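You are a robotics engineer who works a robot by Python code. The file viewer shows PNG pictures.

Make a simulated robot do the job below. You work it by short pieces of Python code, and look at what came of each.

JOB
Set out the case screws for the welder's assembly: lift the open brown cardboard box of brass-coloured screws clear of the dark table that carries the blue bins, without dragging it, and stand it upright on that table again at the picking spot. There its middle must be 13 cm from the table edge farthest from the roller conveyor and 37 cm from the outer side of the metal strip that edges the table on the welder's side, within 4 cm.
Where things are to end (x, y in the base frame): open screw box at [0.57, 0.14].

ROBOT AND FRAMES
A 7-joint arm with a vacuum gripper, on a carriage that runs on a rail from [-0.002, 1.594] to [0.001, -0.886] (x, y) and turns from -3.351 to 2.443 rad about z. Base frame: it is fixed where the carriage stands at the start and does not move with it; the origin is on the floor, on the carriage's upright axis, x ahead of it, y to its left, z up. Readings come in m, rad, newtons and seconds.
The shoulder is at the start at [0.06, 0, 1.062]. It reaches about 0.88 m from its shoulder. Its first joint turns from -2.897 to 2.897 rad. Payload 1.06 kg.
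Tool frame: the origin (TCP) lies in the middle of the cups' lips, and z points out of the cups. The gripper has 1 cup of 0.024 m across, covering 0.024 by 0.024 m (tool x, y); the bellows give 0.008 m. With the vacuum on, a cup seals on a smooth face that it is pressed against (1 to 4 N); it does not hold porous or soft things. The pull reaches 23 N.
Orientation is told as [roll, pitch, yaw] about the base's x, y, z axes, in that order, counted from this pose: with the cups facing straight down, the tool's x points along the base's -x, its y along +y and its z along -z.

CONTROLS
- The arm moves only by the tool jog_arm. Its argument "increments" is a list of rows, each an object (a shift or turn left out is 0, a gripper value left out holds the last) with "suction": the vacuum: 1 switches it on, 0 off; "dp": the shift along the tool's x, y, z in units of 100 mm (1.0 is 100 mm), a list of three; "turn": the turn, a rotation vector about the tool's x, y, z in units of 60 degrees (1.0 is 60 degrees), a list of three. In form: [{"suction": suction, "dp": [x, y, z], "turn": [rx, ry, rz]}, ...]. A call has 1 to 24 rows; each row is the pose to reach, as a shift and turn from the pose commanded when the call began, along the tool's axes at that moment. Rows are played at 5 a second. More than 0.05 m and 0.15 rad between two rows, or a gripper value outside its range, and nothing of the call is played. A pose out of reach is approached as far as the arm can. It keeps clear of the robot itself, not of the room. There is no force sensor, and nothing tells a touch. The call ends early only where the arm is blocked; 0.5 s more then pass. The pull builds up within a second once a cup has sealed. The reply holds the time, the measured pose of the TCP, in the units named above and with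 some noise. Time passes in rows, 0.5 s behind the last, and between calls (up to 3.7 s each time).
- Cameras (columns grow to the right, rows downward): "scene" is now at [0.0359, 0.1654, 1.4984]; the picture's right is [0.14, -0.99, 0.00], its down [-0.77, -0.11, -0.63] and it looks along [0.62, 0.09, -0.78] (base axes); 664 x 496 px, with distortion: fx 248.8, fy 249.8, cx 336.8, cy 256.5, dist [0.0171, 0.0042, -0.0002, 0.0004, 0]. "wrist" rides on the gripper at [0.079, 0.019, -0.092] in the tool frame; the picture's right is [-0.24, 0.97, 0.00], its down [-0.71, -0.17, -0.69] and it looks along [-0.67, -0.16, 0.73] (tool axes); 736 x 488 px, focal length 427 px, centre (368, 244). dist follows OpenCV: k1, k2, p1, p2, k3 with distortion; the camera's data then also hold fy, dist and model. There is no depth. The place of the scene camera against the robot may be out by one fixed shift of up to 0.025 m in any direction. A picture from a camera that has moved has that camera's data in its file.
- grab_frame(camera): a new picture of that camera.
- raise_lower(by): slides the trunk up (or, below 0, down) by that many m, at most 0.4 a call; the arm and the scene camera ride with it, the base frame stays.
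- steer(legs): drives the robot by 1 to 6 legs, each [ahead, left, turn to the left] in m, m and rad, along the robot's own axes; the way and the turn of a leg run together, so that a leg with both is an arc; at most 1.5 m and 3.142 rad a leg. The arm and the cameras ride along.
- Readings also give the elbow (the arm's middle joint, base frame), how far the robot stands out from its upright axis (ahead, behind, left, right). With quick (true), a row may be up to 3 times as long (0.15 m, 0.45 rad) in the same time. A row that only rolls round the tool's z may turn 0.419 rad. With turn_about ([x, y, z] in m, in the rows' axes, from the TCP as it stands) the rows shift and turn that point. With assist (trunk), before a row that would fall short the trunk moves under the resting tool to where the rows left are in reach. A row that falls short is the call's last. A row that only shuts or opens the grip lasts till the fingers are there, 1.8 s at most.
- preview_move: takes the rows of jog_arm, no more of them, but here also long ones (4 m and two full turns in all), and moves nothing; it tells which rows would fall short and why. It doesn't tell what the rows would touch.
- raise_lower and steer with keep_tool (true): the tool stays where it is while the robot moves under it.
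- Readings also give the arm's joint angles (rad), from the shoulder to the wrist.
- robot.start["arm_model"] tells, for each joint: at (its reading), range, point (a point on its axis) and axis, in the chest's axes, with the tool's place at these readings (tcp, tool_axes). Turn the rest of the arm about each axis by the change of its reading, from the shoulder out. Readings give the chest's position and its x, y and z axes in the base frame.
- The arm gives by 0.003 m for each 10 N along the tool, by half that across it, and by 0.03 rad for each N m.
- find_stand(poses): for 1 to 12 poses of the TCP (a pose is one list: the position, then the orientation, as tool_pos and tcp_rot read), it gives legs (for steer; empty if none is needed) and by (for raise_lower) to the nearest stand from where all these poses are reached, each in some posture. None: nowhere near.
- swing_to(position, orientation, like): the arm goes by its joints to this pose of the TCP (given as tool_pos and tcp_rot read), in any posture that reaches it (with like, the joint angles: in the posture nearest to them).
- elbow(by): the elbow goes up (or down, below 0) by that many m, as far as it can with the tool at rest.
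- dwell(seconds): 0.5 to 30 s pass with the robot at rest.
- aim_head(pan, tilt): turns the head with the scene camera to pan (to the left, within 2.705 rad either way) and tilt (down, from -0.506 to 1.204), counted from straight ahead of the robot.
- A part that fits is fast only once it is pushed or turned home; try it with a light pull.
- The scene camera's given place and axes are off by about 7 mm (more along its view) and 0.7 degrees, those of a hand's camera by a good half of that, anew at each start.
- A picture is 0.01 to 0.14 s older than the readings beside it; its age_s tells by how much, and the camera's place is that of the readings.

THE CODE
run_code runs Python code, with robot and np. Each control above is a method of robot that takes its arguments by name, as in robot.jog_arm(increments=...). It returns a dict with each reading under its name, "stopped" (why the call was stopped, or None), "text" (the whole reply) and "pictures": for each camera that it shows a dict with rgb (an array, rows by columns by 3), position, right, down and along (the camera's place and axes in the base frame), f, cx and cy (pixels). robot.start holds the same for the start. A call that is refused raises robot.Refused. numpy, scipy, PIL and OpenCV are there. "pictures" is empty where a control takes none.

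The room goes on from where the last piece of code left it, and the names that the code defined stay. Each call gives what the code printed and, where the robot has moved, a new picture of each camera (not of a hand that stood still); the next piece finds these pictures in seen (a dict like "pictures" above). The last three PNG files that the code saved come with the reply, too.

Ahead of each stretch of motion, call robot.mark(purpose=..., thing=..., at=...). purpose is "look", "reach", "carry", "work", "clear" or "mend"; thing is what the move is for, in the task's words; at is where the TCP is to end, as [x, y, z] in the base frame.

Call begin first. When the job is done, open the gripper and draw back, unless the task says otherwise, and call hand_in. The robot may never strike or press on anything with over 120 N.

Request:
begin()

```text
The code runs in /workdir/runs/start0.
clock: 0.0
tool_pos: [0.3617, -0.2567, 1.0494]
tcp_rot: [0.0, 0.001, 0.0]
joint angles: [0.787, 0.113, 0.087, 1.974, -0.012, 1.054, -0.695]
elbow: [0.1151, -0.0511, 1.3869]
trunk travel left (down, up): [-0.469, 0.121]
robot x, y, heading: [-0.0023, 0.0007, 0.001]
stands out: [0.416, 0.223, 1.805, 1.096]
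chest position: [-0.0002, -0.0015, 1.0622]
chest axes: [[1.0, 0.0, 0.0], [0.0, 1.0, 0.0], [0.0, 0.0, 1.0]]
head pan, tilt: [0.14, 0.892]
at 0 s; pictures: scene, wrist
```

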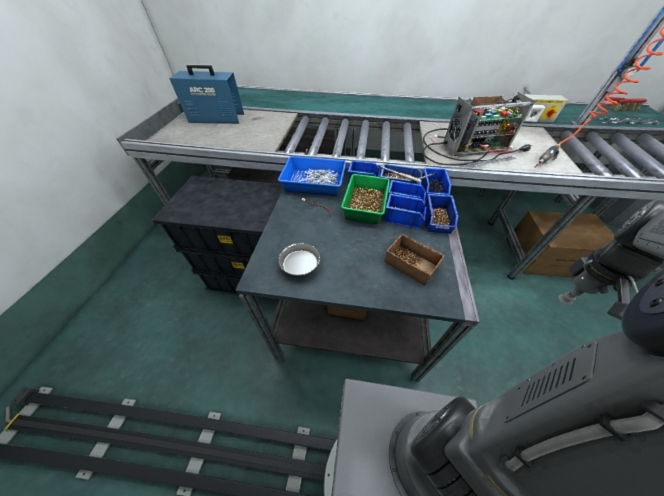

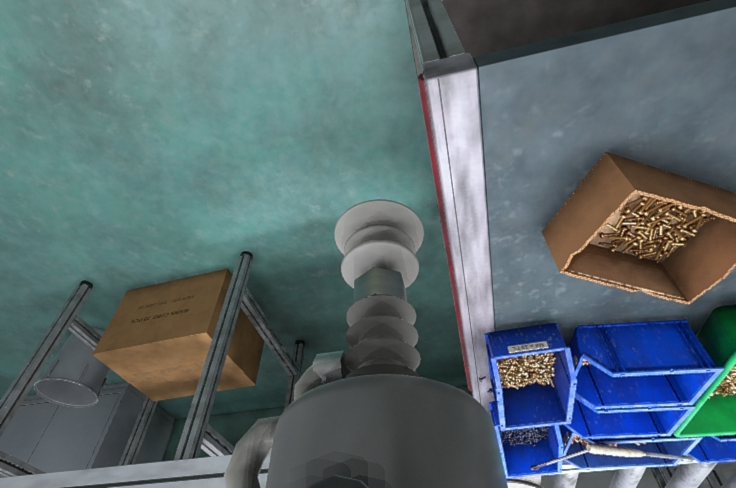

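```python
import json, pprint
from PIL import Image
s=robot.start
for k,v in s.items():
    if k=='pictures':
        for c,d in v.items():
            print(c,{kk:(vv if kk!='rgb' else vv.shape) for kk,vv in d.items()})
    else: print(k, v)
P0=s['pictures']
def crop(p,box,scale,name):
    im=Image.fromarray(p['rgb']).crop(box)
    im=im.resize((im.width*scale,im.height*scale),Image.BICUBIC); im.save(name)
crop(P0['scene'],(220,140,500,340),4,'a.png')
crop(P0['wrist'],(520,130,736,330),5,'b.png')
```

```text
stopped None
text clock: 0.0
tool_pos: [0.3617, -0.2567, 1.0494]
tcp_rot: [0.0, 0.001, 0.0]
joint angles: [0.787, 0.113, 0.087, 1.974, -0.012, 1.054, -0.695]
elbow: [0.1151, -0.0511, 1.3869]
trunk travel left (down, up): [-0.469, 0.121]
robot x, y, heading: [-0.0023, 0.0007, 0.001]
stands out: [0.416, 0.223, 1.805, 1.096]
chest position: [-0.0002, -0.0015, 1.0622]
chest axes: [[1.0, 0.0, 0.0], [0.0, 1.0, 0.0], [0.0, 0.0, 1.0]]
head pan, tilt: [0.14, 0.892]
clock 0.0
tool_pos [0.3617, -0.2567, 1.0494]
tcp_rot [0.0, 0.001, 0.0]
joint angles [0.787, 0.113, 0.087, 1.974, -0.012, 1.054, -0.695]
elbow [0.1151, -0.0511, 1.3869]
trunk travel left (down, up) [-0.469, 0.121]
robot x, y, heading [-0.0023, 0.0007, 0.001]
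stands out [0.416, 0.223, 1.805, 1.096]
chest position [-0.0002, -0.0015, 1.0622]
chest axes [[1.0, 0.0, 0.0], [0.0, 1.0, 0.0], [0.0, 0.0, 1.0]]
head pan, tilt [0.14, 0.892]
scene {'position': array([0.0359, 0.1654, 1.4984]), 'right': array([ 0.1399, -0.9902,  0.    ]), 'down': array([-0.7702, -0.1088, -0.6285]), 'along': array([ 0.6223,  0.0879, -0.7778]), 'f': 248.8, 'cx': 336.8, 'cy': 256.5, 'fy': 249.8, 'dist': array([ 0.0171,  0.0042, -0.0002,  0.0004,  0.    ]), 'model': 'radial', 'age_s': 0.04, 'rgb': (496, 664, 3)}
wrist {'position': array([ 0.2815, -0.2372,  1.1418]), 'right': array([2.362e-01, 9.718e-01, 2.000e-04]), 'down': array([ 0.708 , -0.1723,  0.685 ]), 'along': array([ 0.6656, -0.1617, -0.7286]), 'f': 427.3, 'cx': 368.0, 'cy': 244.0, 'age_s': 0.03, 'rgb': (488, 736, 3)}
arm_model {'at': [0.78714, 0.11432, 0.08709, 1.97362, -0.01152, 1.05418, -0.69482], 'range': [[-2.86234, 2.86234], [-1.46608, 2.05949], [-2.56563, 2.56563], [0.03491, 2.56563], [-2.86234, 2.86234], [-2.00713, 2.00713], [-3.00197, 3.00197]], 'point': [[0.06, 0.0, -0.1637], [0.06, 0.0, 0.0], [0.068, -0.008, 0.0988], [0.1148, -0.0504, 0.325], [0.2029, -0.1244, 0.3022], [0.3607, -0.256, 0.1855], [0.3607, -0.256, 0.1155]], 'axis': [[0.0, 0.0, -1.0], [0.7083, 0.7059, 0.0], [0.0805, -0.0808, 0.9935], [0.6446, 0.7644, 0.0099], [0.6679, -0.5568, -0.4939], [0.6403, 0.7681, -0.0001], [-0.0001, -0.0001, -1.0]], 'slides': [False, False, False, False, False, False, False], 'tcp': [0.3607, -0.256, -0.0125], 'tool_axes': [[-1.0, 0.0, 0.0001], [0.0, 1.0, -0.0001], [-0.0001, -0.0001, -1.0]]}
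at 0 s; pictures: a.png, b.png
```

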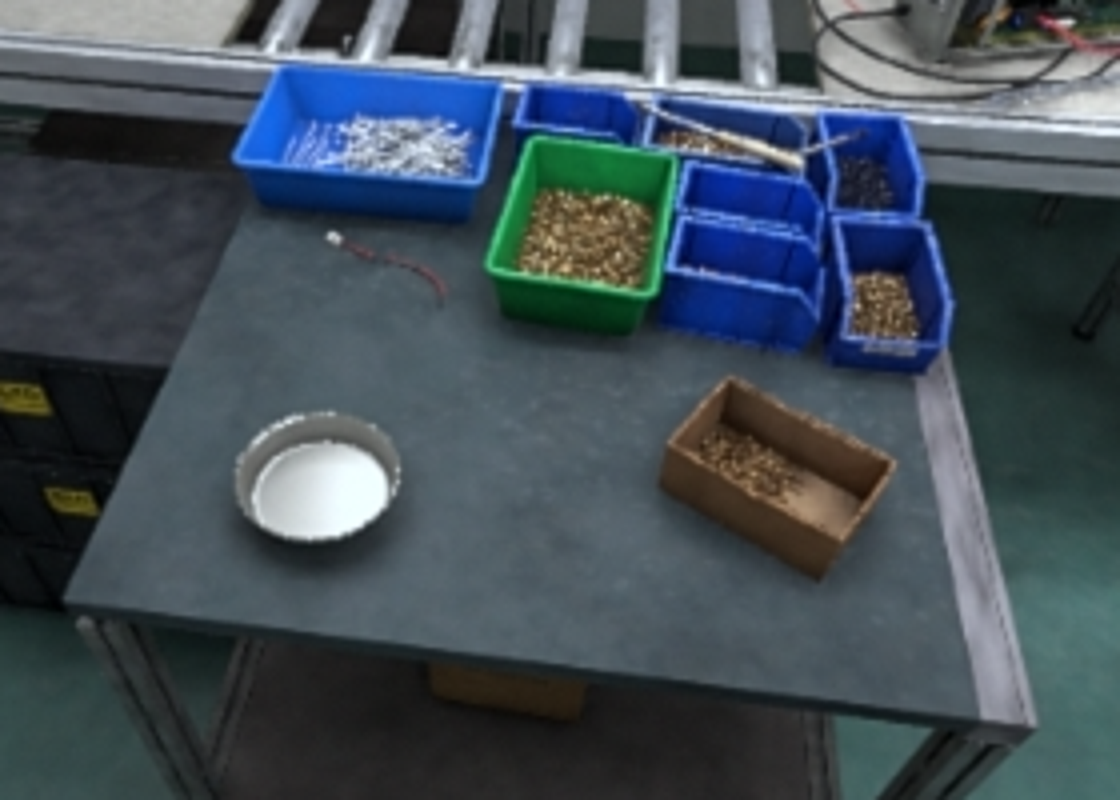

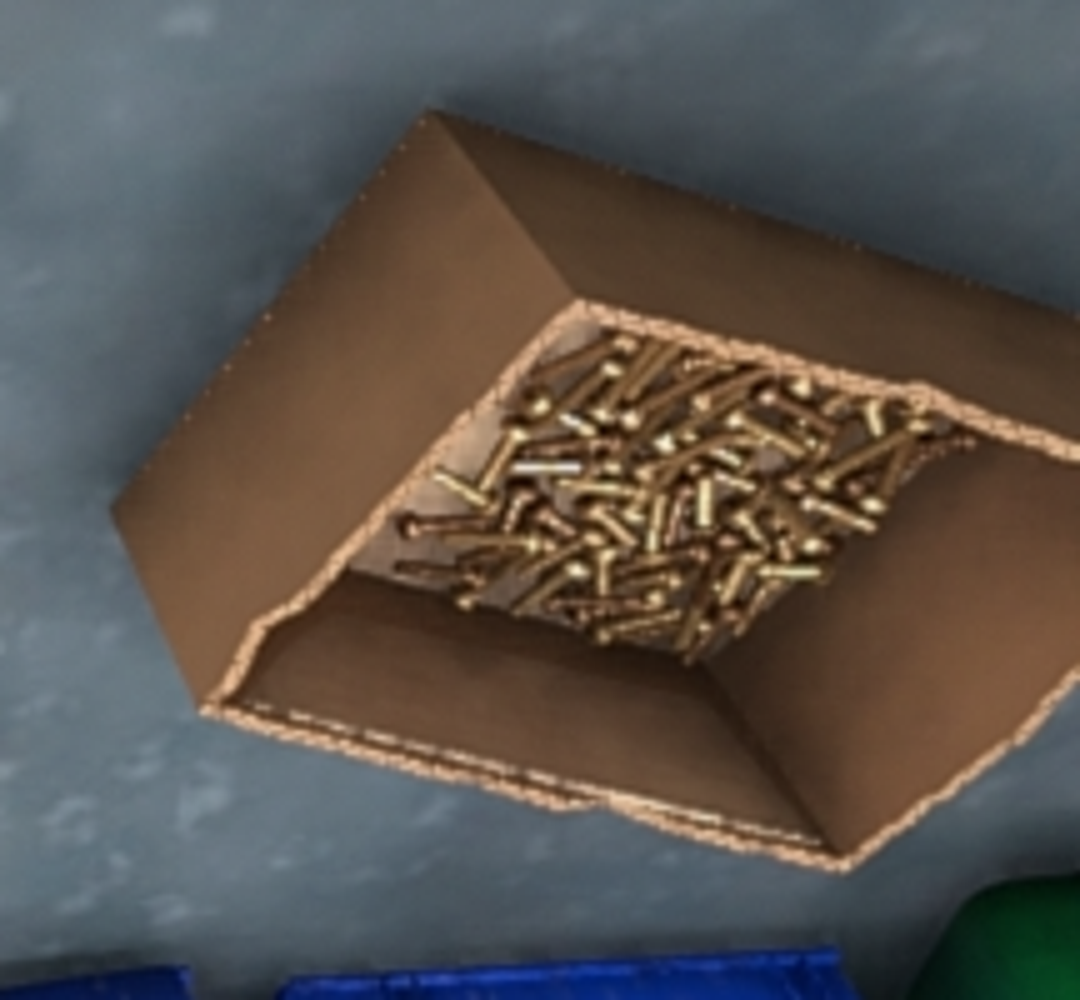

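```python
import cv2
def ray(p,uv):
    u,v=uv
    fy=p.get('fy',p['f'])
    K=np.array([[p['f'],0,p['cx']],[0,fy,p['cy']],[0,0,1.]])
    d=p.get('dist',np.zeros(5))
    x,y=cv2.undistortPoints(np.array([[[u,v]]],float),K,np.array(d,float))[0,0]
    r=x*p['right']+y*p['down']+p['along']
    return np.array(p['position'],float),r/np.linalg.norm(r)
def proj(p,X):
    X=np.atleast_2d(X)-p['position']
    c=np.stack([X@p['right'],X@p['down'],X@p['along']],1)
    K=np.array([[p['f'],0,p['cx']],[0,p.get('fy',p['f']),p['cy']],[0,0,1.]])
    return cv2.projectPoints(c,np.zeros(3),np.zeros(3),K,np.array(p.get('dist',np.zeros(5)),float))[0][:,0]
def onz(p,uv,z):
    o,r=ray(p,uv); return o+r*(z-o[2])/r[2]
def tri(obs):
    A=np.zeros((3,3));b=np.zeros(3);R=[]
    for p,uv in obs:
        o,r=ray(p,uv);M=np.eye(3)-np.outer(r,r);A+=M;b+=M@o;R.append((o,M))
    X=np.linalg.solve(A,b)
    return X,[np.linalg.norm(M@(X-o)) for o,M in R]
np.set_printoptions(precision=4,suppress=True)
S=P0['scene'];W=P0['wrist']
sa=lambda x,y:(220+(x+.5)/4-.5,140+(y+.5)/4-.5)
wb=lambda x,y:(520+(x+.5)/5-.5,130+(y+.5)/5-.5)
pairs={'near-right top':(sa(843,545),wb(580,300)),
'near-right bottom':(sa(820,580),wb(432,108)),
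'far-right top':(sa(897,463),wb(200,712)),
'far-left top':(sa(729,376),wb(845,872)),
'table corner':(sa(1036,727),(424,66)),
'strip inner':(sa(980,720),(476,62))}
for k,(a,b) in pairs.items(): print(k,tri([(S,a),(W,b)]))
crop(W,(380,0,560,140),6,'a.png')
crop(S,(375,220,495,335),9,'b.png')
crop(W,(300,170,460,400),4,'c.png')
```

```text
near-right top (array([ 0.5335, -0.0684,  0.8446]), [np.float64(0.008783216811694647), np.float64(0.00878321681169476)])
near-right bottom (array([ 0.5386, -0.0669,  0.7806]), [np.float64(0.006333745518990234), np.float64(0.006333745518990201)])
far-right top (array([ 0.6253, -0.1229,  0.8442]), [np.float64(0.00818134734105317), np.float64(0.008181347341053191)])
far-left top (array([0.7101, 0.0156, 0.8442]), [np.float64(0.008740980730133803), np.float64(0.00874098073013378)])
table corner (array([ 0.4285, -0.2237,  0.7673]), [np.float64(0.001294060442822284), np.float64(0.001294060442822276)])
strip inner (array([ 0.4307, -0.181 ,  0.77  ]), [np.float64(0.004852287696476905), np.float64(0.004852287696476926)])
at 0 s; pictures: a.png, b.png, c.png
```

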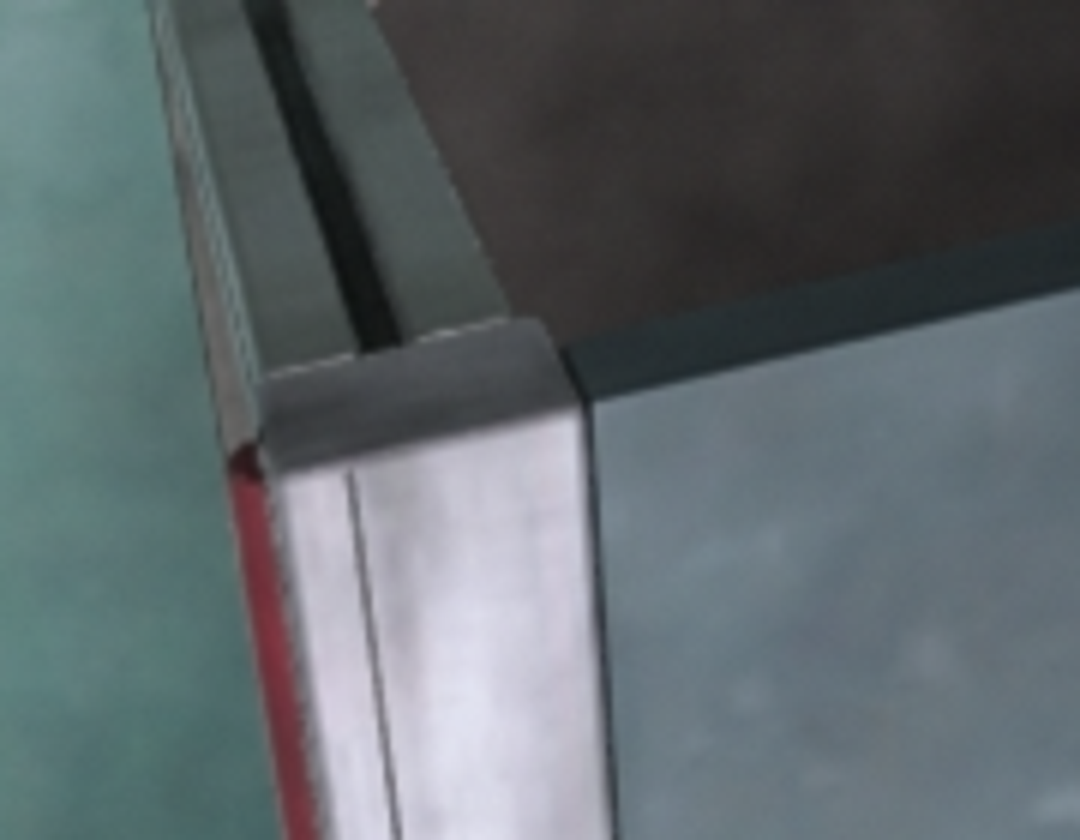

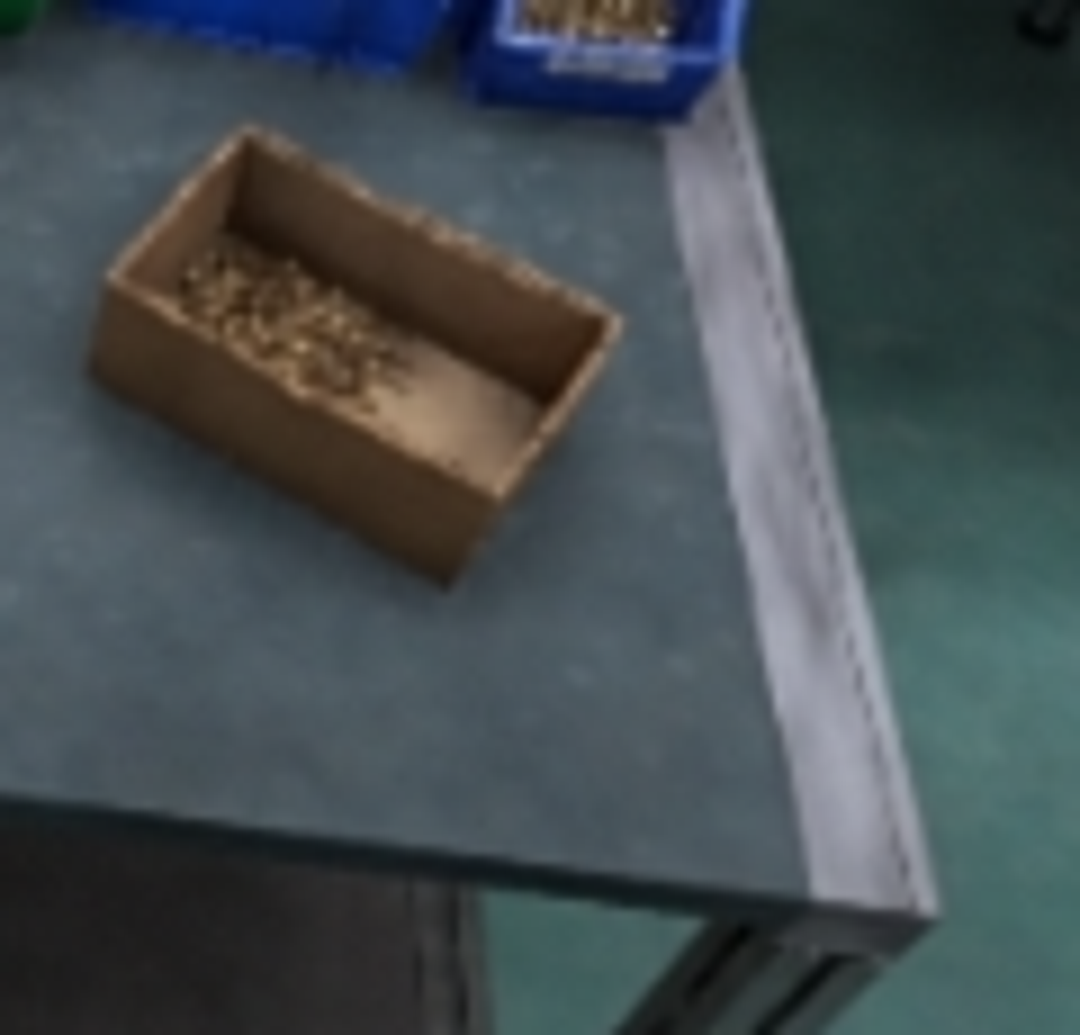

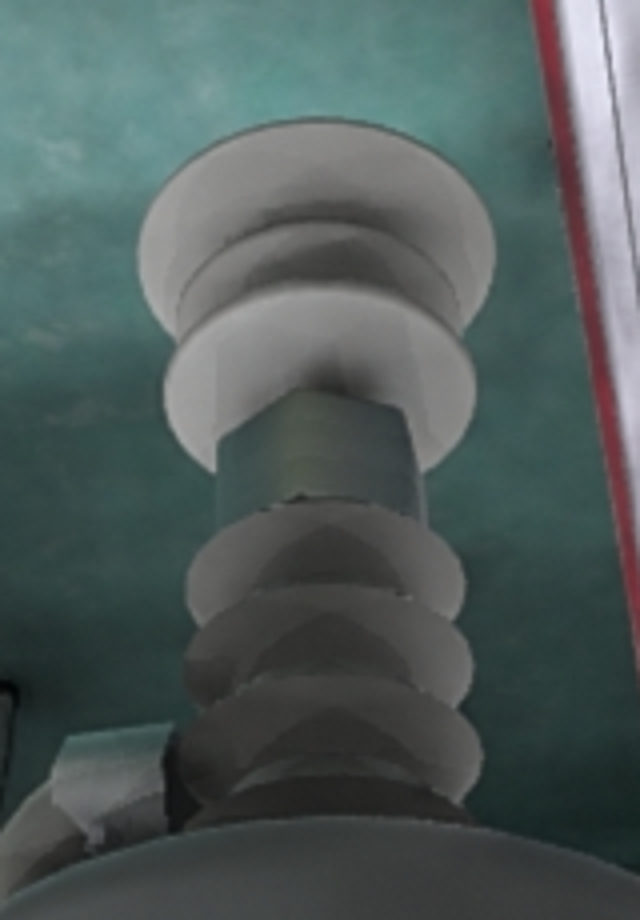

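```python
from scipy.optimize import least_squares
from scipy.spatial.transform import Rotation as Rot
crop(S,(545,190,664,330),7,'a.png')
sb=lambda x,y:(375+(x+.5)/9-.5,220+(y+.5)/9-.5)
wa=lambda x,y:(380+(x+.5)/6-.5,(y+.5)/6-.5)
def corners(q):
    cx,cy,a,L,Wd,H,z0=q
    u=np.array([np.cos(a),np.sin(a),0]);v=np.array([np.sin(a),-np.cos(a),0]);c=np.array([cx,cy,z0])
    d={}
    for n1,s1 in(('n',-1),('f',1)):
        for n2,s2 in(('r',-1),('l',1)):
            for n3,s3 in(('b',0),('t',1)):
                d[n1+n2+n3]=c+s1*v*Wd/2+s2*u*L/2+np.array([0,0,H*s3])
    return d
oS={'nrt':sb(500,500),'nrb':sb(450,590),'frt':sb(624,318),'flt':sb(248,125),'nlt':sb(105,277),'nlb':sb(87,372)}
oW={'nrt':wb(580,298),'nrb':wb(432,108),'frt':wb(198,713),'frb':wb(110,512),'flt':wb(846,873)}
def res(x):
    c=corners(x[:7]);S2=dict(S);S2['position']=S['position']+x[7:10]
    R=Rot.from_rotvec(x[10:13]).as_matrix()
    for k in('right','down','along'):S2[k]=R@S[k]
    r=[]
    for k,uv in oS.items(): r+=list(proj(S2,c[k])[0]-uv)
    for k,uv in oW.items(): r+=list((proj(W,c[k])[0]-uv)/1.5)
    r+=list(proj(S2,[x[13],x[14],x[6]])[0]-sb(938,912));r+=list(proj(W,[x[13],x[14],x[6]])[0]-wa(278,474))
    r+=list(proj(S2,[x[15],x[16],x[6]])[0]-sb(810,902));r+=list(proj(W,[x[15],x[16],x[6]])[0]-wa(590,402))
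    r+=list(x[7:10]/0.015);r+=list(x[10:13]/0.01)
    return np.array(r)
f=least_squares(res,[.62,-.026,1.02,.163,.107,.068,.775,0,0,0,0,0,0,.43,-.22,.43,-.18])
print(f.x,np.round(f.fun,1))
q0=f.x[:7]
S2=dict(S);S2['position']=S['position']+f.x[7:10]
R=Rot.from_rotvec(f.x[10:13]).as_matrix()
for k in('right','down','along'):S2[k]=R@S[k]
z0=q0[6]
print('dish',[onz(S2,sa(*p),z0+0.035) for p in[(235,475),(402,470),(320,412),(315,542)]])
print('table left corner',onz(S2,sa(66,600),z0),'strip far',onz(S2,sb(740,75),z0))
print('screw edge',[onz(S2,sb(*p),z0+.003) for p in[(415,365),(405,385),(378,408)]],[onz(W,wb(*p),z0+.005) for p in[(395,568),(400,522),(435,475),(515,435),(530,400)]])
print('tcp in wrist',proj(W,s['tool_pos']))
```

```text
[ 0.6257 -0.0294  1.0213  0.162   0.106   0.0602  0.7918  0.0073 -0.004
  0.0091 -0.003  -0.0032  0.0005  0.4308 -0.2242  0.4308 -0.182 ] [-0.4 -0.1 -0.   0.1  0.1  0.3  0.  -0.1  0.3 -0.1 -0.3  0.1 -0.1  0.1
  0.1 -0.   0.   0.1 -0.2  0.   0.1 -0.2  0.3  0.3  0.1  0.1  0.1 -0.6
 -0.  -0.1  0.5 -0.3  0.6 -0.3 -0.3  0.1]
dish [array([0.5535, 0.4378, 0.8268]), array([0.5799, 0.2944, 0.8268]), array([0.6365, 0.3817, 0.8268]), array([0.4942, 0.3519, 0.8268])]
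table left corner [0.431  0.5528 0.7918] strip far [ 0.8373 -0.2221  0.7918]
screw edge [array([ 0.6439, -0.0646,  0.7948]), array([ 0.6329, -0.0599,  0.7948]), array([ 0.6195, -0.0485,  0.7948])] [array([ 0.6558, -0.0656,  0.7968]), array([ 0.6416, -0.0662,  0.7968]), array([ 0.6291, -0.0606,  0.7968]), array([ 0.6214, -0.0459,  0.7968]), array([ 0.6121, -0.0443,  0.7968])]
tcp in wrist [[367.9126 233.1239]]
at 0 s; pictures: a.png
```

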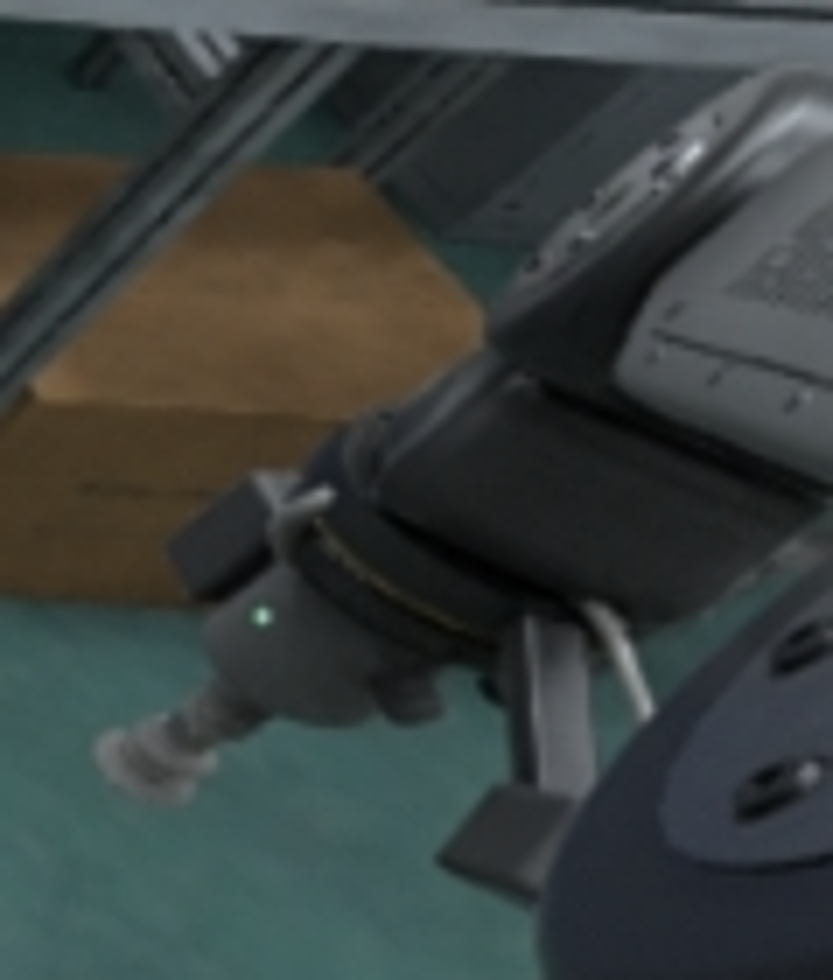

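```python
R0=np.diag([-1.,1,-1])
def Rof(rpy): return Rot.from_euler('xyz',rpy).as_matrix()@R0
cmd={'p':np.array(s['tool_pos'],float),'R':Rof([0,0,0])}
def rows_for(poses,suction=None):
    out=[]
    for i,(p,Rm) in enumerate(poses):
        r={'dp':(cmd['R'].T@(np.array(p)-cmd['p'])/0.1).tolist(),'turn':(Rot.from_matrix(cmd['R'].T@Rm).as_rotvec()/(np.pi/3)).tolist()}
        if suction is not None: r['suction']=suction[i] if isinstance(suction,list) else suction
        out.append(r)
    return out
def go(poses,suction=None,**k):
    r=robot.jog_arm(increments=rows_for(poses,suction),**k)
    cmd['p']=np.array(poses[-1][0],float);cmd['R']=poses[-1][1]
    print(r['text']);print('stopped',r['stopped'])
    return r
def ease(n,a=0.25):
    t=np.linspace(0,1,401);v=np.clip(np.minimum(t,1-t)/a,0,1);c=np.cumsum(v);c=(c-c[0])/(c[-1]-c[0])
    return np.interp(np.arange(1,n+1)/n,t,c)
u=np.array([np.cos(q0[2]),np.sin(q0[2]),0]);v=np.array([u[1],-u[0],0])
yawG=q0[2]-np.arctan2(0.019,-0.079)
hover=np.array([q0[0],q0[1],0.90])-0.042*u
print(yawG,hover)
p0=cmd['p'].copy()
ctrl=np.array([hover[0]-0.03,hover[1]-0.025,1.02])
path=[((1-t)**2*p0+2*t*(1-t)*ctrl+t*t*hover,Rof([0,0,yawG*t])) for t in ease(16,0.2)]
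print(robot.preview_move(increments=rows_for(path,0))['text'])
more=[path[-1],(hover-[0,0,.11],path[-1][1]),(hover+[-.056,.17,-.04],path[-1][1]),(hover+[-.056,.17,-.11],path[-1][1])]
print(robot.preview_move(increments=rows_for(more,0))['text'])
```

```text
-1.8842687498457078 [ 0.6038 -0.0652  0.9   ]
every row is in reach
every row is in reach
at 0 s; pictures: scene, wrist
```

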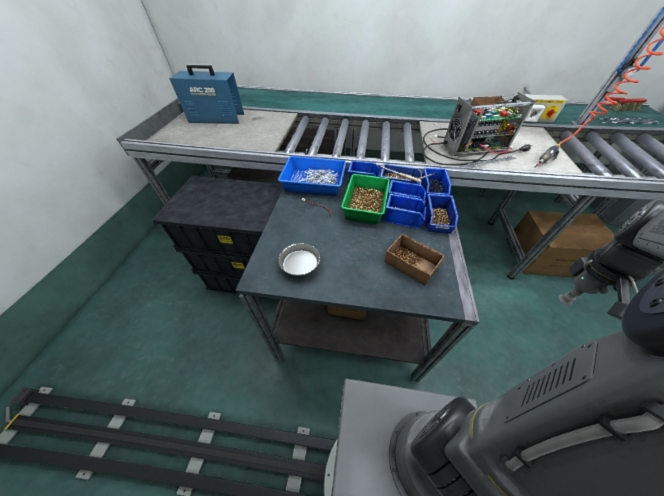

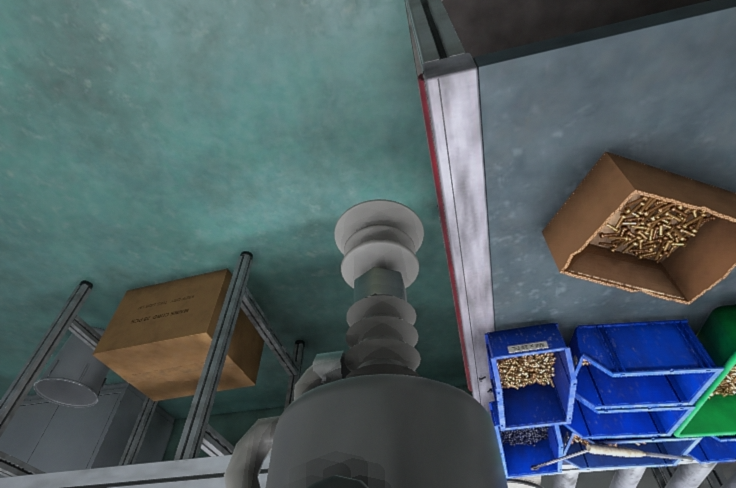

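```python
robot.mark(purpose="reach",thing="open screw box",at=hover.tolist())
r1=go(path,0)
```

```text
clock: 3.7
tool_pos: [0.604, -0.0634, 0.898]
tcp_rot: [-0.001, -0.001, -1.887]
joint angles: [0.051, 0.742, -0.093, 1.497, 0.077, 0.908, 1.721]
elbow: [0.3132, -0.0186, 1.2816]
joints allow a turn about the tool's z of: [1.745, -5.411]
trunk travel left (down, up): [-0.469, 0.121]
robot x, y, heading: [-0.0023, 0.0007, 0.001]
stands out: [0.67, 0.223, 1.805, 1.096]
chest position: [-0.0002, -0.0015, 1.0622]
chest axes: [[1.0, 0.0, 0.0], [0.0, 1.0, 0.0], [0.0, 0.0, 1.0]]
head pan, tilt: [0.14, 0.892]
stopped None
at 4 s; pictures: scene, wrist
```

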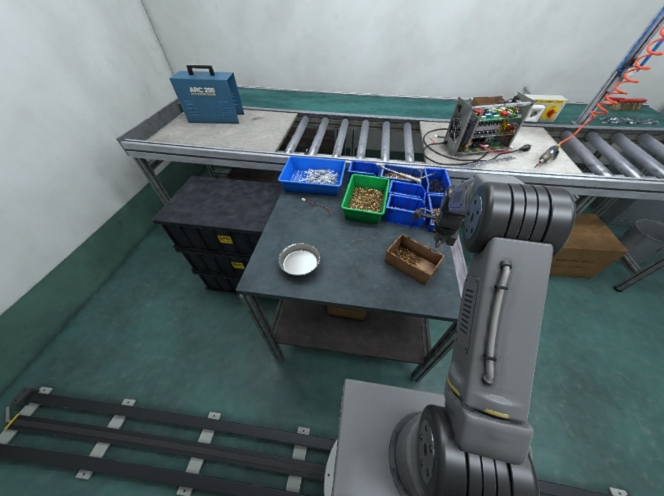

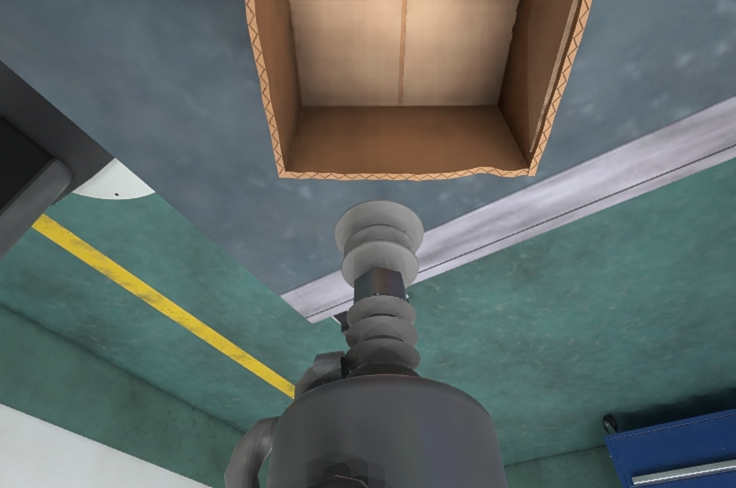

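```python
W1=seen['wrist'];S1=seen['scene']
print({k:v for k,v in W1.items() if k!='rgb'})
crop(W1,(230,0,610,200),3,'a.png')
crop(W1,(260,260,380,340),8,'b.png')
crop(S1,(380,180,500,300),8,'c.png')
```

```text
{'position': array([0.646 , 0.0068, 0.992 ]), 'right': array([ 0.8509, -0.5254, -0.0003]), 'down': array([-0.3826, -0.62  ,  0.6849]), 'along': array([-0.36  , -0.5827, -0.7286]), 'f': 427.3, 'cx': 368.0, 'cy': 244.0, 'age_s': 0.016}
at 4 s; pictures: a.png, b.png, c.png
```

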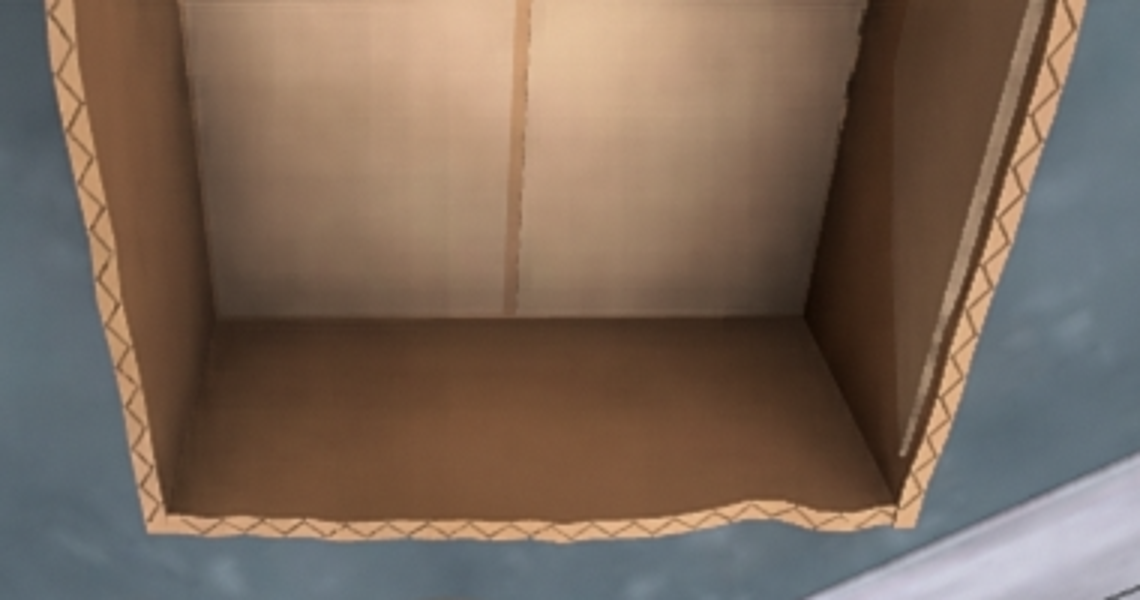

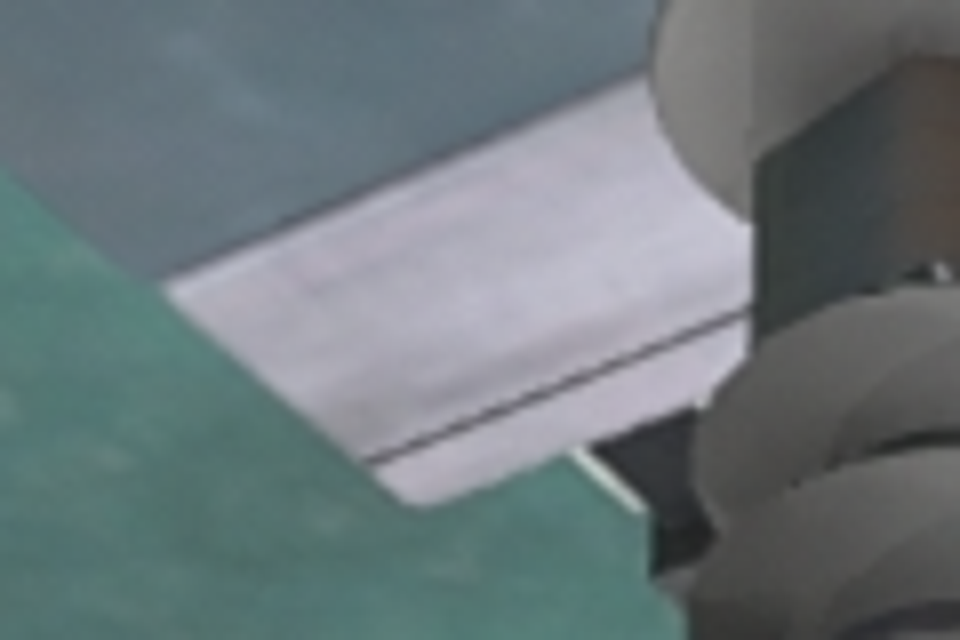

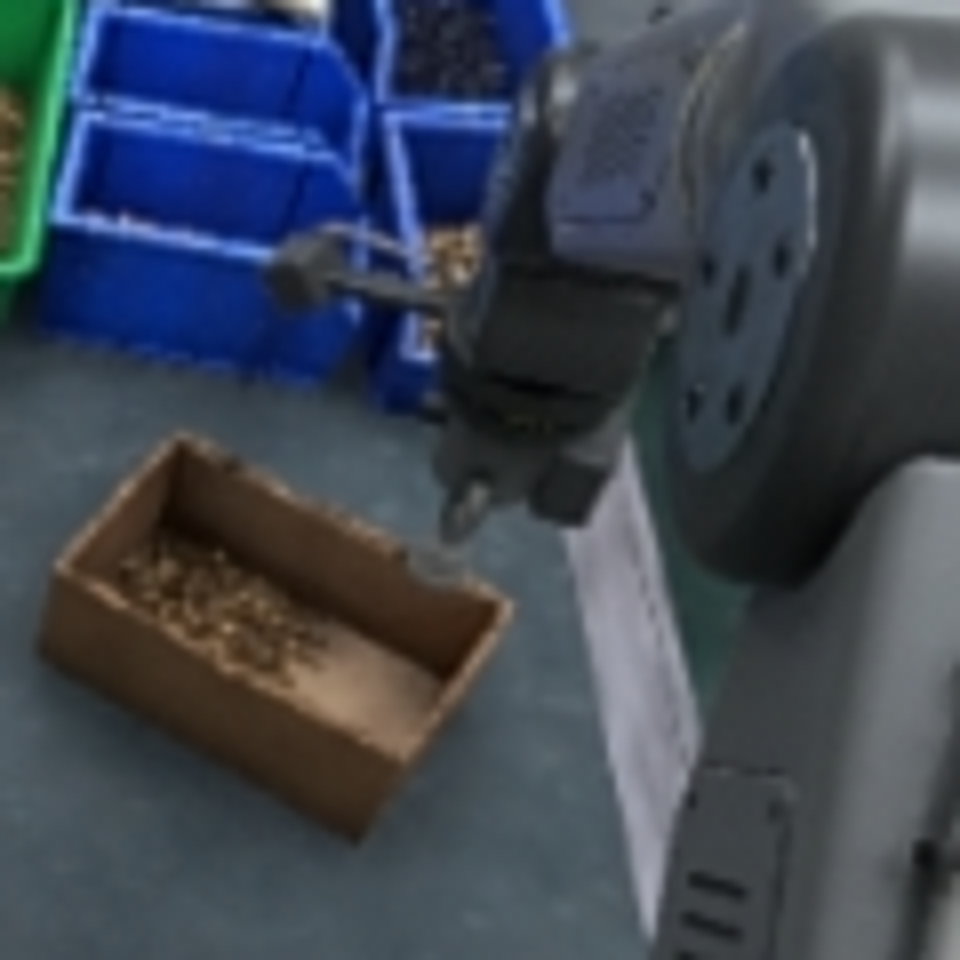

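```python
w1a=lambda x,y:(230+(x+.5)/3-.5,(y+.5)/3-.5)
w1b=lambda x,y:(260+(x+.5)/8-.5,260+(y+.5)/8-.5)
def corr(p,d,rv):
    B=np.stack([p['right'],p['down'],p['along']],1)
    q=dict(p);q['position']=p['position']+B@d
    B2=B@Rot.from_rotvec(rv).as_matrix()
    q['right'],q['down'],q['along']=B2.T
    return q
oW1={'nrt':w1a(147,533),'frt':w1a(915,528)}
def res2(x):
    c=corners(x[:7]);Sx=corr(S,x[7:10],x[10:13]);Wx=corr(W,x[17:20],x[20:23]);W1x=corr(W1,x[17:20]+x[25:28],x[20:23])
    r=[]
    for k,uv in oS.items(): r+=list((proj(Sx,c[k])[0]-uv)/.5)
    for k,uv in oW.items(): r+=list((proj(Wx,c[k])[0]-uv)/.7)
    for k,uv in oW1.items(): r+=list((proj(W1x,c[k])[0]-uv)/1.)
    A=[x[13],x[14],x[6]];B=[x[15],x[16],x[6]]
    r+=list(proj(Sx,A)[0]-sb(938,912));r+=list(proj(Wx,A)[0]-wa(278,474));r+=list(proj(W1x,A)[0]-w1b(415,510))
    r+=list(proj(Sx,B)[0]-sb(810,902));r+=list(proj(Wx,B)[0]-wa(590,402));r+=list(proj(W1x,B)[0]-w1b(160,288))
    ci=corners([x[0],x[1],x[2],x[3]-2*x[23],x[4]-2*x[23],x[5],x[6]+x[24]])
    r+=list(proj(W1x,ci['nrb'])[0]-w1a(216,318));r+=list(proj(W1x,ci['frb'])[0]-w1a(805,317))
    r+=list((proj(Wx,ci['flb'])[0]-wb(695,655))/2)
    r+=[(x[23]-.003)/.0005,(x[24]-.004)/.003]
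    r+=list((proj(Wx,s['tool_pos'])[0]-[379,233.5])/1.5)
    r+=list((proj(Sx,r1['tool_pos'])[0]-[380+440/8-.5,180+565/8-.5])/1.)
    r+=list(x[7:10]/0.015);r+=list(x[10:13]/0.01);r+=list(x[17:20]/0.003);r+=list(x[20:23]/0.006);r+=list(x[25:28]/0.001)
    return np.array(r)
x0=np.r_[f.x[:7],np.zeros(6),f.x[13:17],np.zeros(6),.003,.004,0,0,0]
f2=least_squares(res2,x0,x_scale=0.01)
sd=np.sqrt(np.diag(np.linalg.inv(f2.jac.T@f2.jac)))
print(f2.x);print(sd);print(np.round(f2.fun,1))
x=f2.x;q1=x[:7]
Sx=corr(S,x[7:10],x[10:13]);Wx=corr(W,x[17:20],x[20:23]);W1x=corr(W1,x[17:20]+x[25:28],x[20:23])
zf=q1[6]+x[24];print('floor',zf)
u=np.array([np.cos(q1[2]),np.sin(q1[2]),0]);v=np.array([u[1],-u[0],0]);c0=np.array([q1[0],q1[1],zf])
uv=lambda P:np.array([(P-c0)@u,(P-c0)@v])
print('seam',[uv(onz(W1x,w1a(*p),zf)) for p in[(510,310),(524,5)]])
print('top of picture',[uv(onz(W1x,p,zf)) for p in[(300,0),(500,0)]])
print('screws',[uv(onz(Wx,wb(*p),zf+.002)) for p in[(395,568),(400,522),(435,475),(515,435),(530,400),(560,360)]],[uv(onz(Sx,sb(*p),zf+.002)) for p in[(415,365),(405,385),(378,408)]])
print('tcp',uv(np.array(r1['tool_pos'])))
```

```text
[ 0.6448 -0.0202  1.0292  0.1702  0.113   0.0649  0.7676 -0.0131 -0.0118
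 -0.0202  0.0028 -0.0005 -0.0056  0.4405 -0.2272  0.4406 -0.1828 -0.0029
 -0.0002  0.0012 -0.0001 -0.0009 -0.0061  0.0029  0.0011  0.0003  0.0002
  0.0001]
[0.0014 0.0014 0.0056 0.0014 0.0009 0.0008 0.0017 0.0075 0.0074 0.007
 0.0075 0.0078 0.0061 0.0011 0.001  0.0011 0.0011 0.0006 0.0006 0.0023
 0.0031 0.0026 0.004  0.0004 0.0014 0.0009 0.0009 0.0009]
[-0.7 -0.5 -0.2  0.5  0.5 -0.2  0.3 -0.8  0.6 -0.1 -0.8  0.9  0.1 -0.1
  0.1 -1.1  0.1  0.5 -0.3 -0.5 -0.2 -0.3  0.7 -0.5 -0.2  0.2  0.6  0.3
  0.5  0.4 -0.2  0.5  0.3 -0.6 -0.3  0.7 -0.9  0.1  0.4  0.4 -0.  -0.3
  1.1  0.5 -0.1 -1.  -0.4  0.1 -0.5  0.4 -0.9 -0.8 -1.3  0.3 -0.1 -0.6
 -1.  -0.1  0.4 -0.  -0.2 -1.   0.3  0.2  0.1]
floor 0.7687271551024468
seam [array([-0.0808, -0.0001]), array([-0.0312, -0.0001])]
top of picture [array([-0.0303, -0.0486]), array([-0.0309,  0.0443])]
screws [array([-0.013 ,  0.0495]), array([-0.0214,  0.0369]), array([-0.0233,  0.0224]), array([-0.0141,  0.0071]), array([-0.0179, -0.0022]), array([-0.0194, -0.0133])] [array([-0.0217,  0.036 ]), array([-0.0235,  0.0235]), array([-0.0205,  0.0053])]
tcp [-0.058  -0.0127]
at 4 s; pictures: none, as the robot has not moved
```

```python
G=c0-0.041*u-0.015*v
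print(G)
Rg=cmd['R'].copy()
robot.mark(purpose="reach",thing="open screw box",at=[G[0],G[1],0.767])
p0=cmd['p'].copy();p2=np.array([G[0],G[1],0.795]);p1=np.array([G[0],G[1],0.865])
r2=go([((1-t)**2*p0+2*t*(1-t)*p1+t*t*p2,Rg) for t in ease(6,0.3)],0)
```

```text
[ 0.6108 -0.0476  0.7687]
clock: 5.3
tool_pos: [0.6087, -0.046, 0.7952]
tcp_rot: [-0.002, -0.001, -1.885]
joint angles: [0.044, 0.948, -0.061, 1.459, 0.07, 0.74, 1.756]
elbow: [0.3484, -0.0162, 1.2247]
joints allow a turn about the tool's z of: [1.745, -5.411]
trunk travel left (down, up): [-0.469, 0.121]
robot x, y, heading: [-0.0023, 0.0007, 0.001]
stands out: [0.676, 0.223, 1.805, 1.096]
chest position: [-0.0002, -0.0015, 1.0626]
chest axes: [[1.0, 0.0, 0.0], [0.0, 1.0, 0.0], [0.0, 0.0, 1.0]]
head pan, tilt: [0.14, 0.892]
stopped None
at 5 s; pictures: scene, wrist
```

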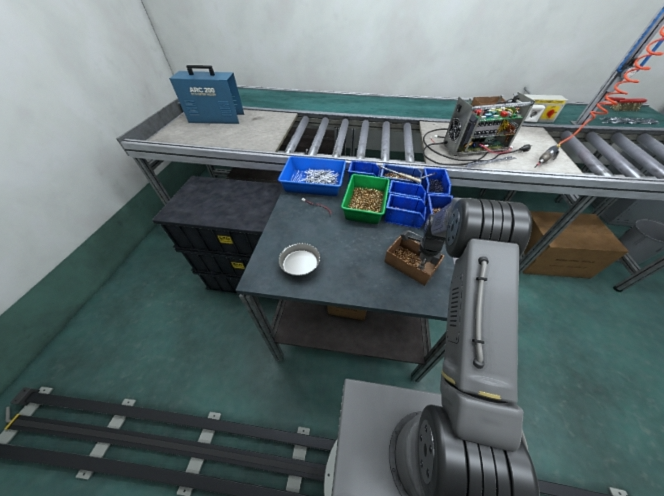

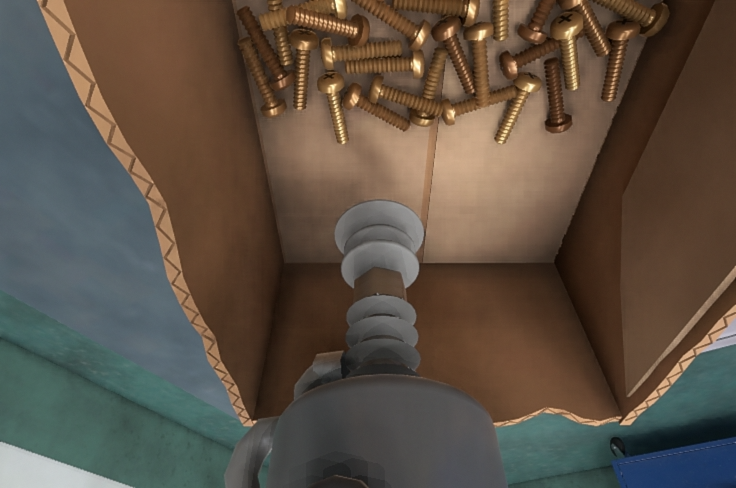

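```python
from PIL import ImageDraw
W2=seen['wrist'];W2x=corr(W2,x[17:20],x[20:23])
for a,b in[(w1a(216,318),(284,263)),(w1a(805,317),(555,262.5)),(w1a(147,533),(245,426)),(w1a(915,528),(628,425))]:
    print(tri([(W1x,a),(W2x,b)]))
im=Image.fromarray(W2['rgb']).resize((1472,976),Image.BICUBIC);d=ImageDraw.Draw(im)
th=np.linspace(0,2*np.pi,40)
for cen,col in[(np.r_[G[:2],0.771],'red'),(np.r_[r2['tool_pos'][:2],0.771],'lime')]:
    pts=proj(W2x,cen+0.012*np.stack([np.cos(th),np.sin(th),0*th],1))*2
    d.line([tuple(p) for p in pts],fill=col,width=2)
im.save('a.png')
```

```text
(array([ 0.5571, -0.0625,  0.77  ]), [np.float64(0.00012229760087209492), np.float64(0.0001222976008720429)])
(array([ 0.6485, -0.1178,  0.7699]), [np.float64(0.00024319152841117535), np.float64(0.00024319152841116855)])
(array([ 0.5527, -0.064 ,  0.8332]), [np.float64(0.000316821920173217), np.float64(0.0003168219201731673)])
(array([ 0.6493, -0.1219,  0.8329]), [np.float64(0.00010901698566614042), np.float64(0.00010901698566612325)])
at 5 s; pictures: a.png
```

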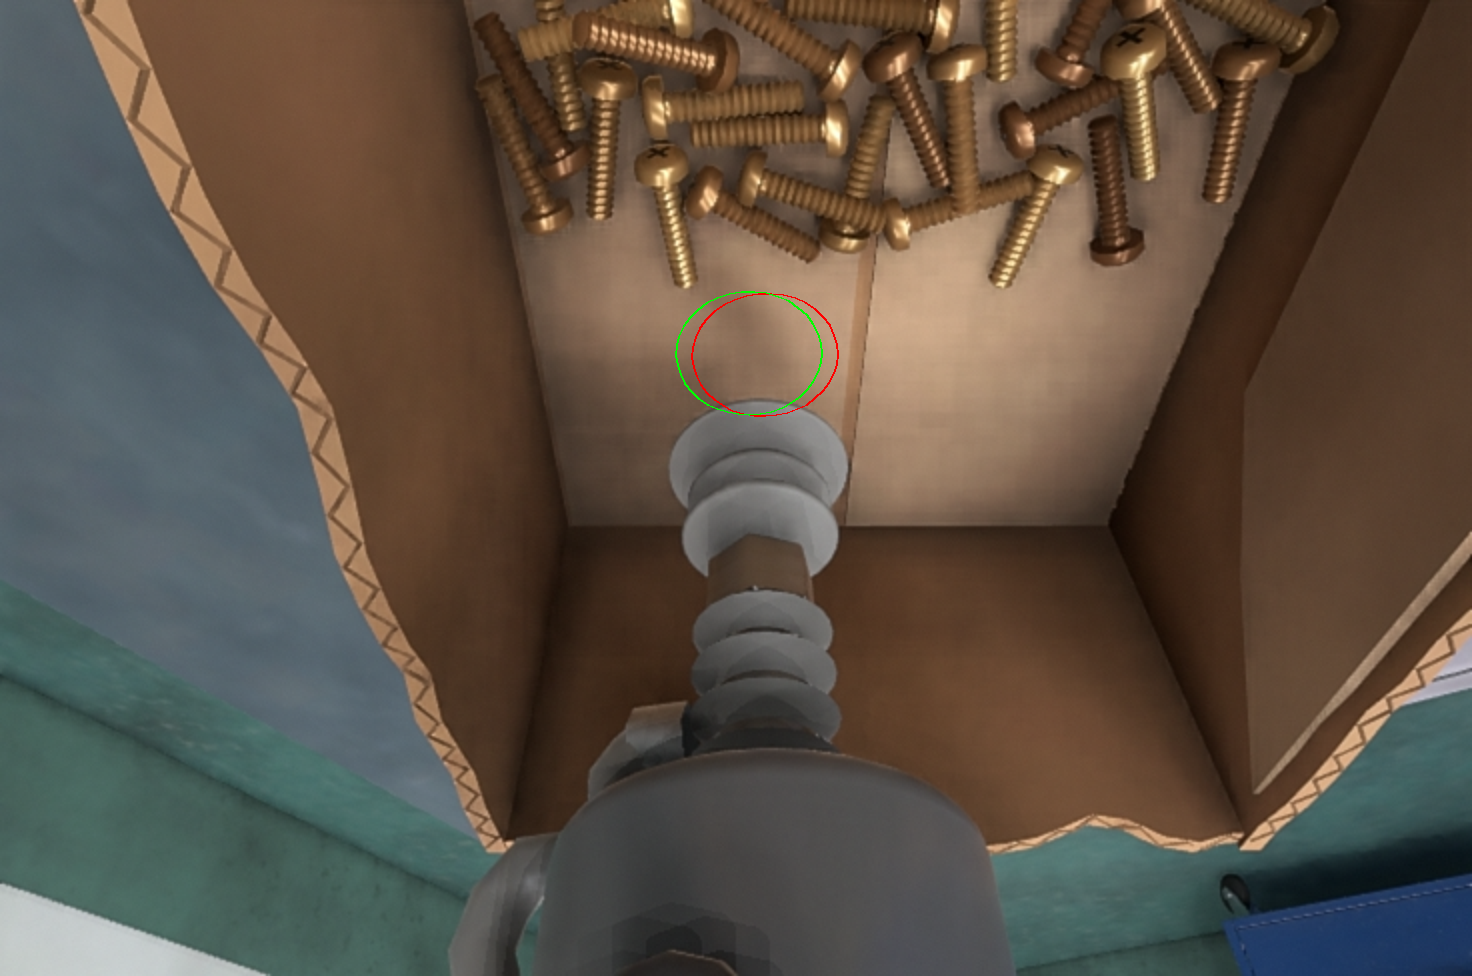

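```python
robot.mark(purpose="reach",thing="open screw box",at=[G[0],G[1],0.7655])
zs=[0.784,0.775,0.769,0.7655,0.7655,0.7655,0.7655]
r3=go([(np.array([G[0],G[1],z]),Rg) for z in zs],[0,0,1,1,1,1,1])
```

```text
clock: 6.8
tool_pos: [0.6094, -0.0471, 0.7741]
tcp_rot: [-0.002, -0.019, -1.885]
joint angles: [0.031, 1.002, -0.073, 1.433, 0.066, 0.717, 1.763]
elbow: [0.3582, -0.011, 1.2122]
joints allow a turn about the tool's z of: [1.745, -5.411]
trunk travel left (down, up): [-0.469, 0.121]
robot x, y, heading: [-0.0023, 0.0007, 0.001]
stands out: [0.677, 0.223, 1.805, 1.096]
chest position: [-0.0006, 0.0004, 1.0638]
chest axes: [[1.0, -0.0001, 0.001], [0.0001, 1.0, 0.0], [-0.001, 0.0, 1.0]]
head pan, tilt: [0.14, 0.892]
stopped None
at 7 s; pictures: scene, wrist
```

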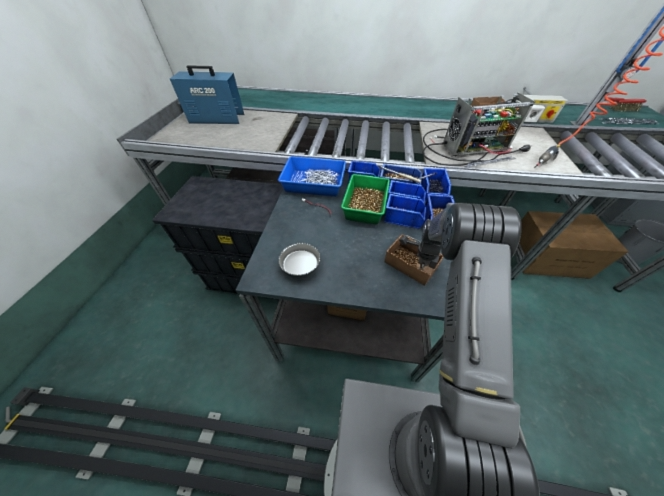

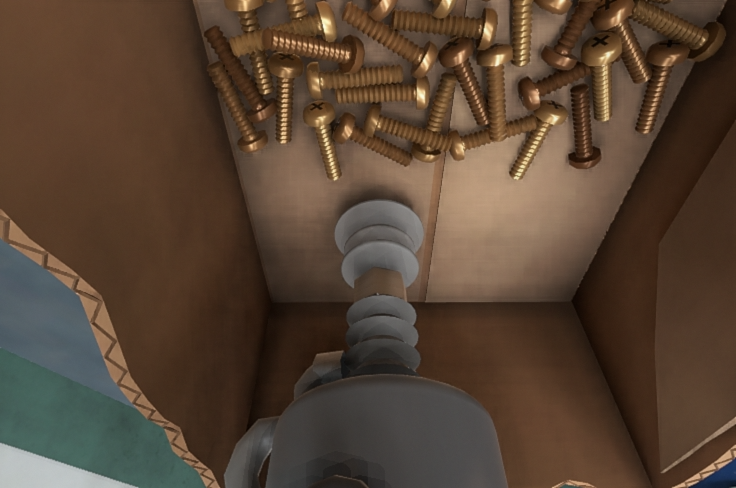

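```python
W3=seen['wrist'];S3=seen['scene'];W3x=corr(W3,x[17:20],x[20:23])
print({k:v for k,v in W3.items() if k!='rgb'})
for a,b,c in[(w1a(216,318),(284,263),(272,303)),(w1a(805,317),(555,262.5),(573,301))]:
    print(tri([(W1x,a),(W2x,b),(W3x,c)]))
for b,c in[((341.5,142),(335,179)),((500.5,141.5),(515,177)),((558,124),(584,158)),((273,108),(252,143))]:
    print(tri([(W2x,b),(W3x,c)]))
crop(S3,(380,205,470,295),11,'a.png')
A=Image.fromarray(W2['rgb']).crop((290,170,470,400)).resize((720,920),Image.BICUBIC)
B=Image.fromarray(W3['rgb']).crop((290,170,470,400)).resize((720,920),Image.BICUBIC)
C=Image.new('RGB',(1440,920));C.paste(A,(0,0));C.paste(B,(720,0));C.save('b.png')
# block on the gripper, from the two earlier scene views
def drawgrid(Sp,tp,Rm,box,sc,name):
    im=Image.fromarray(Sp['rgb']).crop(box);im=im.resize((im.width*sc,im.height*sc),Image.BICUBIC);d=ImageDraw.Draw(im)
    Sc=corr(Sp,x[7:10],x[10:13])
    for h,col in[(0,'red'),(.06,'yellow'),(.07,'lime'),(.08,'cyan')]:
        for rr in(0,.02,.03,.04,.05):
            p=(proj(Sc,np.array(tp)+Rm@[-rr,0,-h])[0]+.5-box[:2])*sc
            d.ellipse([p[0]-3,p[1]-3,p[0]+3,p[1]+3],fill=col)
    return im
A=drawgrid(S,s['tool_pos'],R0,(550,245,620,315),10,'');B=drawgrid(S1,r1['tool_pos'],Rg,(410,195,480,265),10,'')
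C=Image.new('RGB',(1400,700));C.paste(A,(0,0));C.paste(B,(700,0));C.save('c.png')
```

```text
{'position': array([0.6522, 0.0227, 0.8657]), 'right': array([ 0.8518, -0.5239,  0.0045]), 'down': array([-0.3775, -0.6079,  0.6985]), 'along': array([-0.3633, -0.5966, -0.7156]), 'f': 427.3, 'cx': 368.0, 'cy': 244.0, 'age_s': 0.048}
(array([ 0.5572, -0.0622,  0.7705]), [np.float64(4.647952291553064e-05), np.float64(0.0002702172568182368), np.float64(0.00023350347266693367)])
(array([ 0.6486, -0.1179,  0.7698]), [np.float64(0.00032142957131253285), np.float64(0.0001696954054452929), np.float64(0.00015976332993730913)])
(array([ 0.6071, -0.0289,  0.7716]), [np.float64(6.441925593198155e-05), np.float64(6.441925593190945e-05)])
(array([ 0.6483, -0.0575,  0.7663]), [np.float64(0.00030859163837373656), np.float64(0.0003085916383735759)])
(array([ 0.6656, -0.0601,  0.7674]), [np.float64(1.3096677377716025e-05), np.float64(1.3096677377442536e-05)])
(array([ 0.5981, -0.0082,  0.7755]), [np.float64(0.0003497145075544817), np.float64(0.0003497145075545643)])
at 7 s; pictures: a.png, b.png, c.png
```

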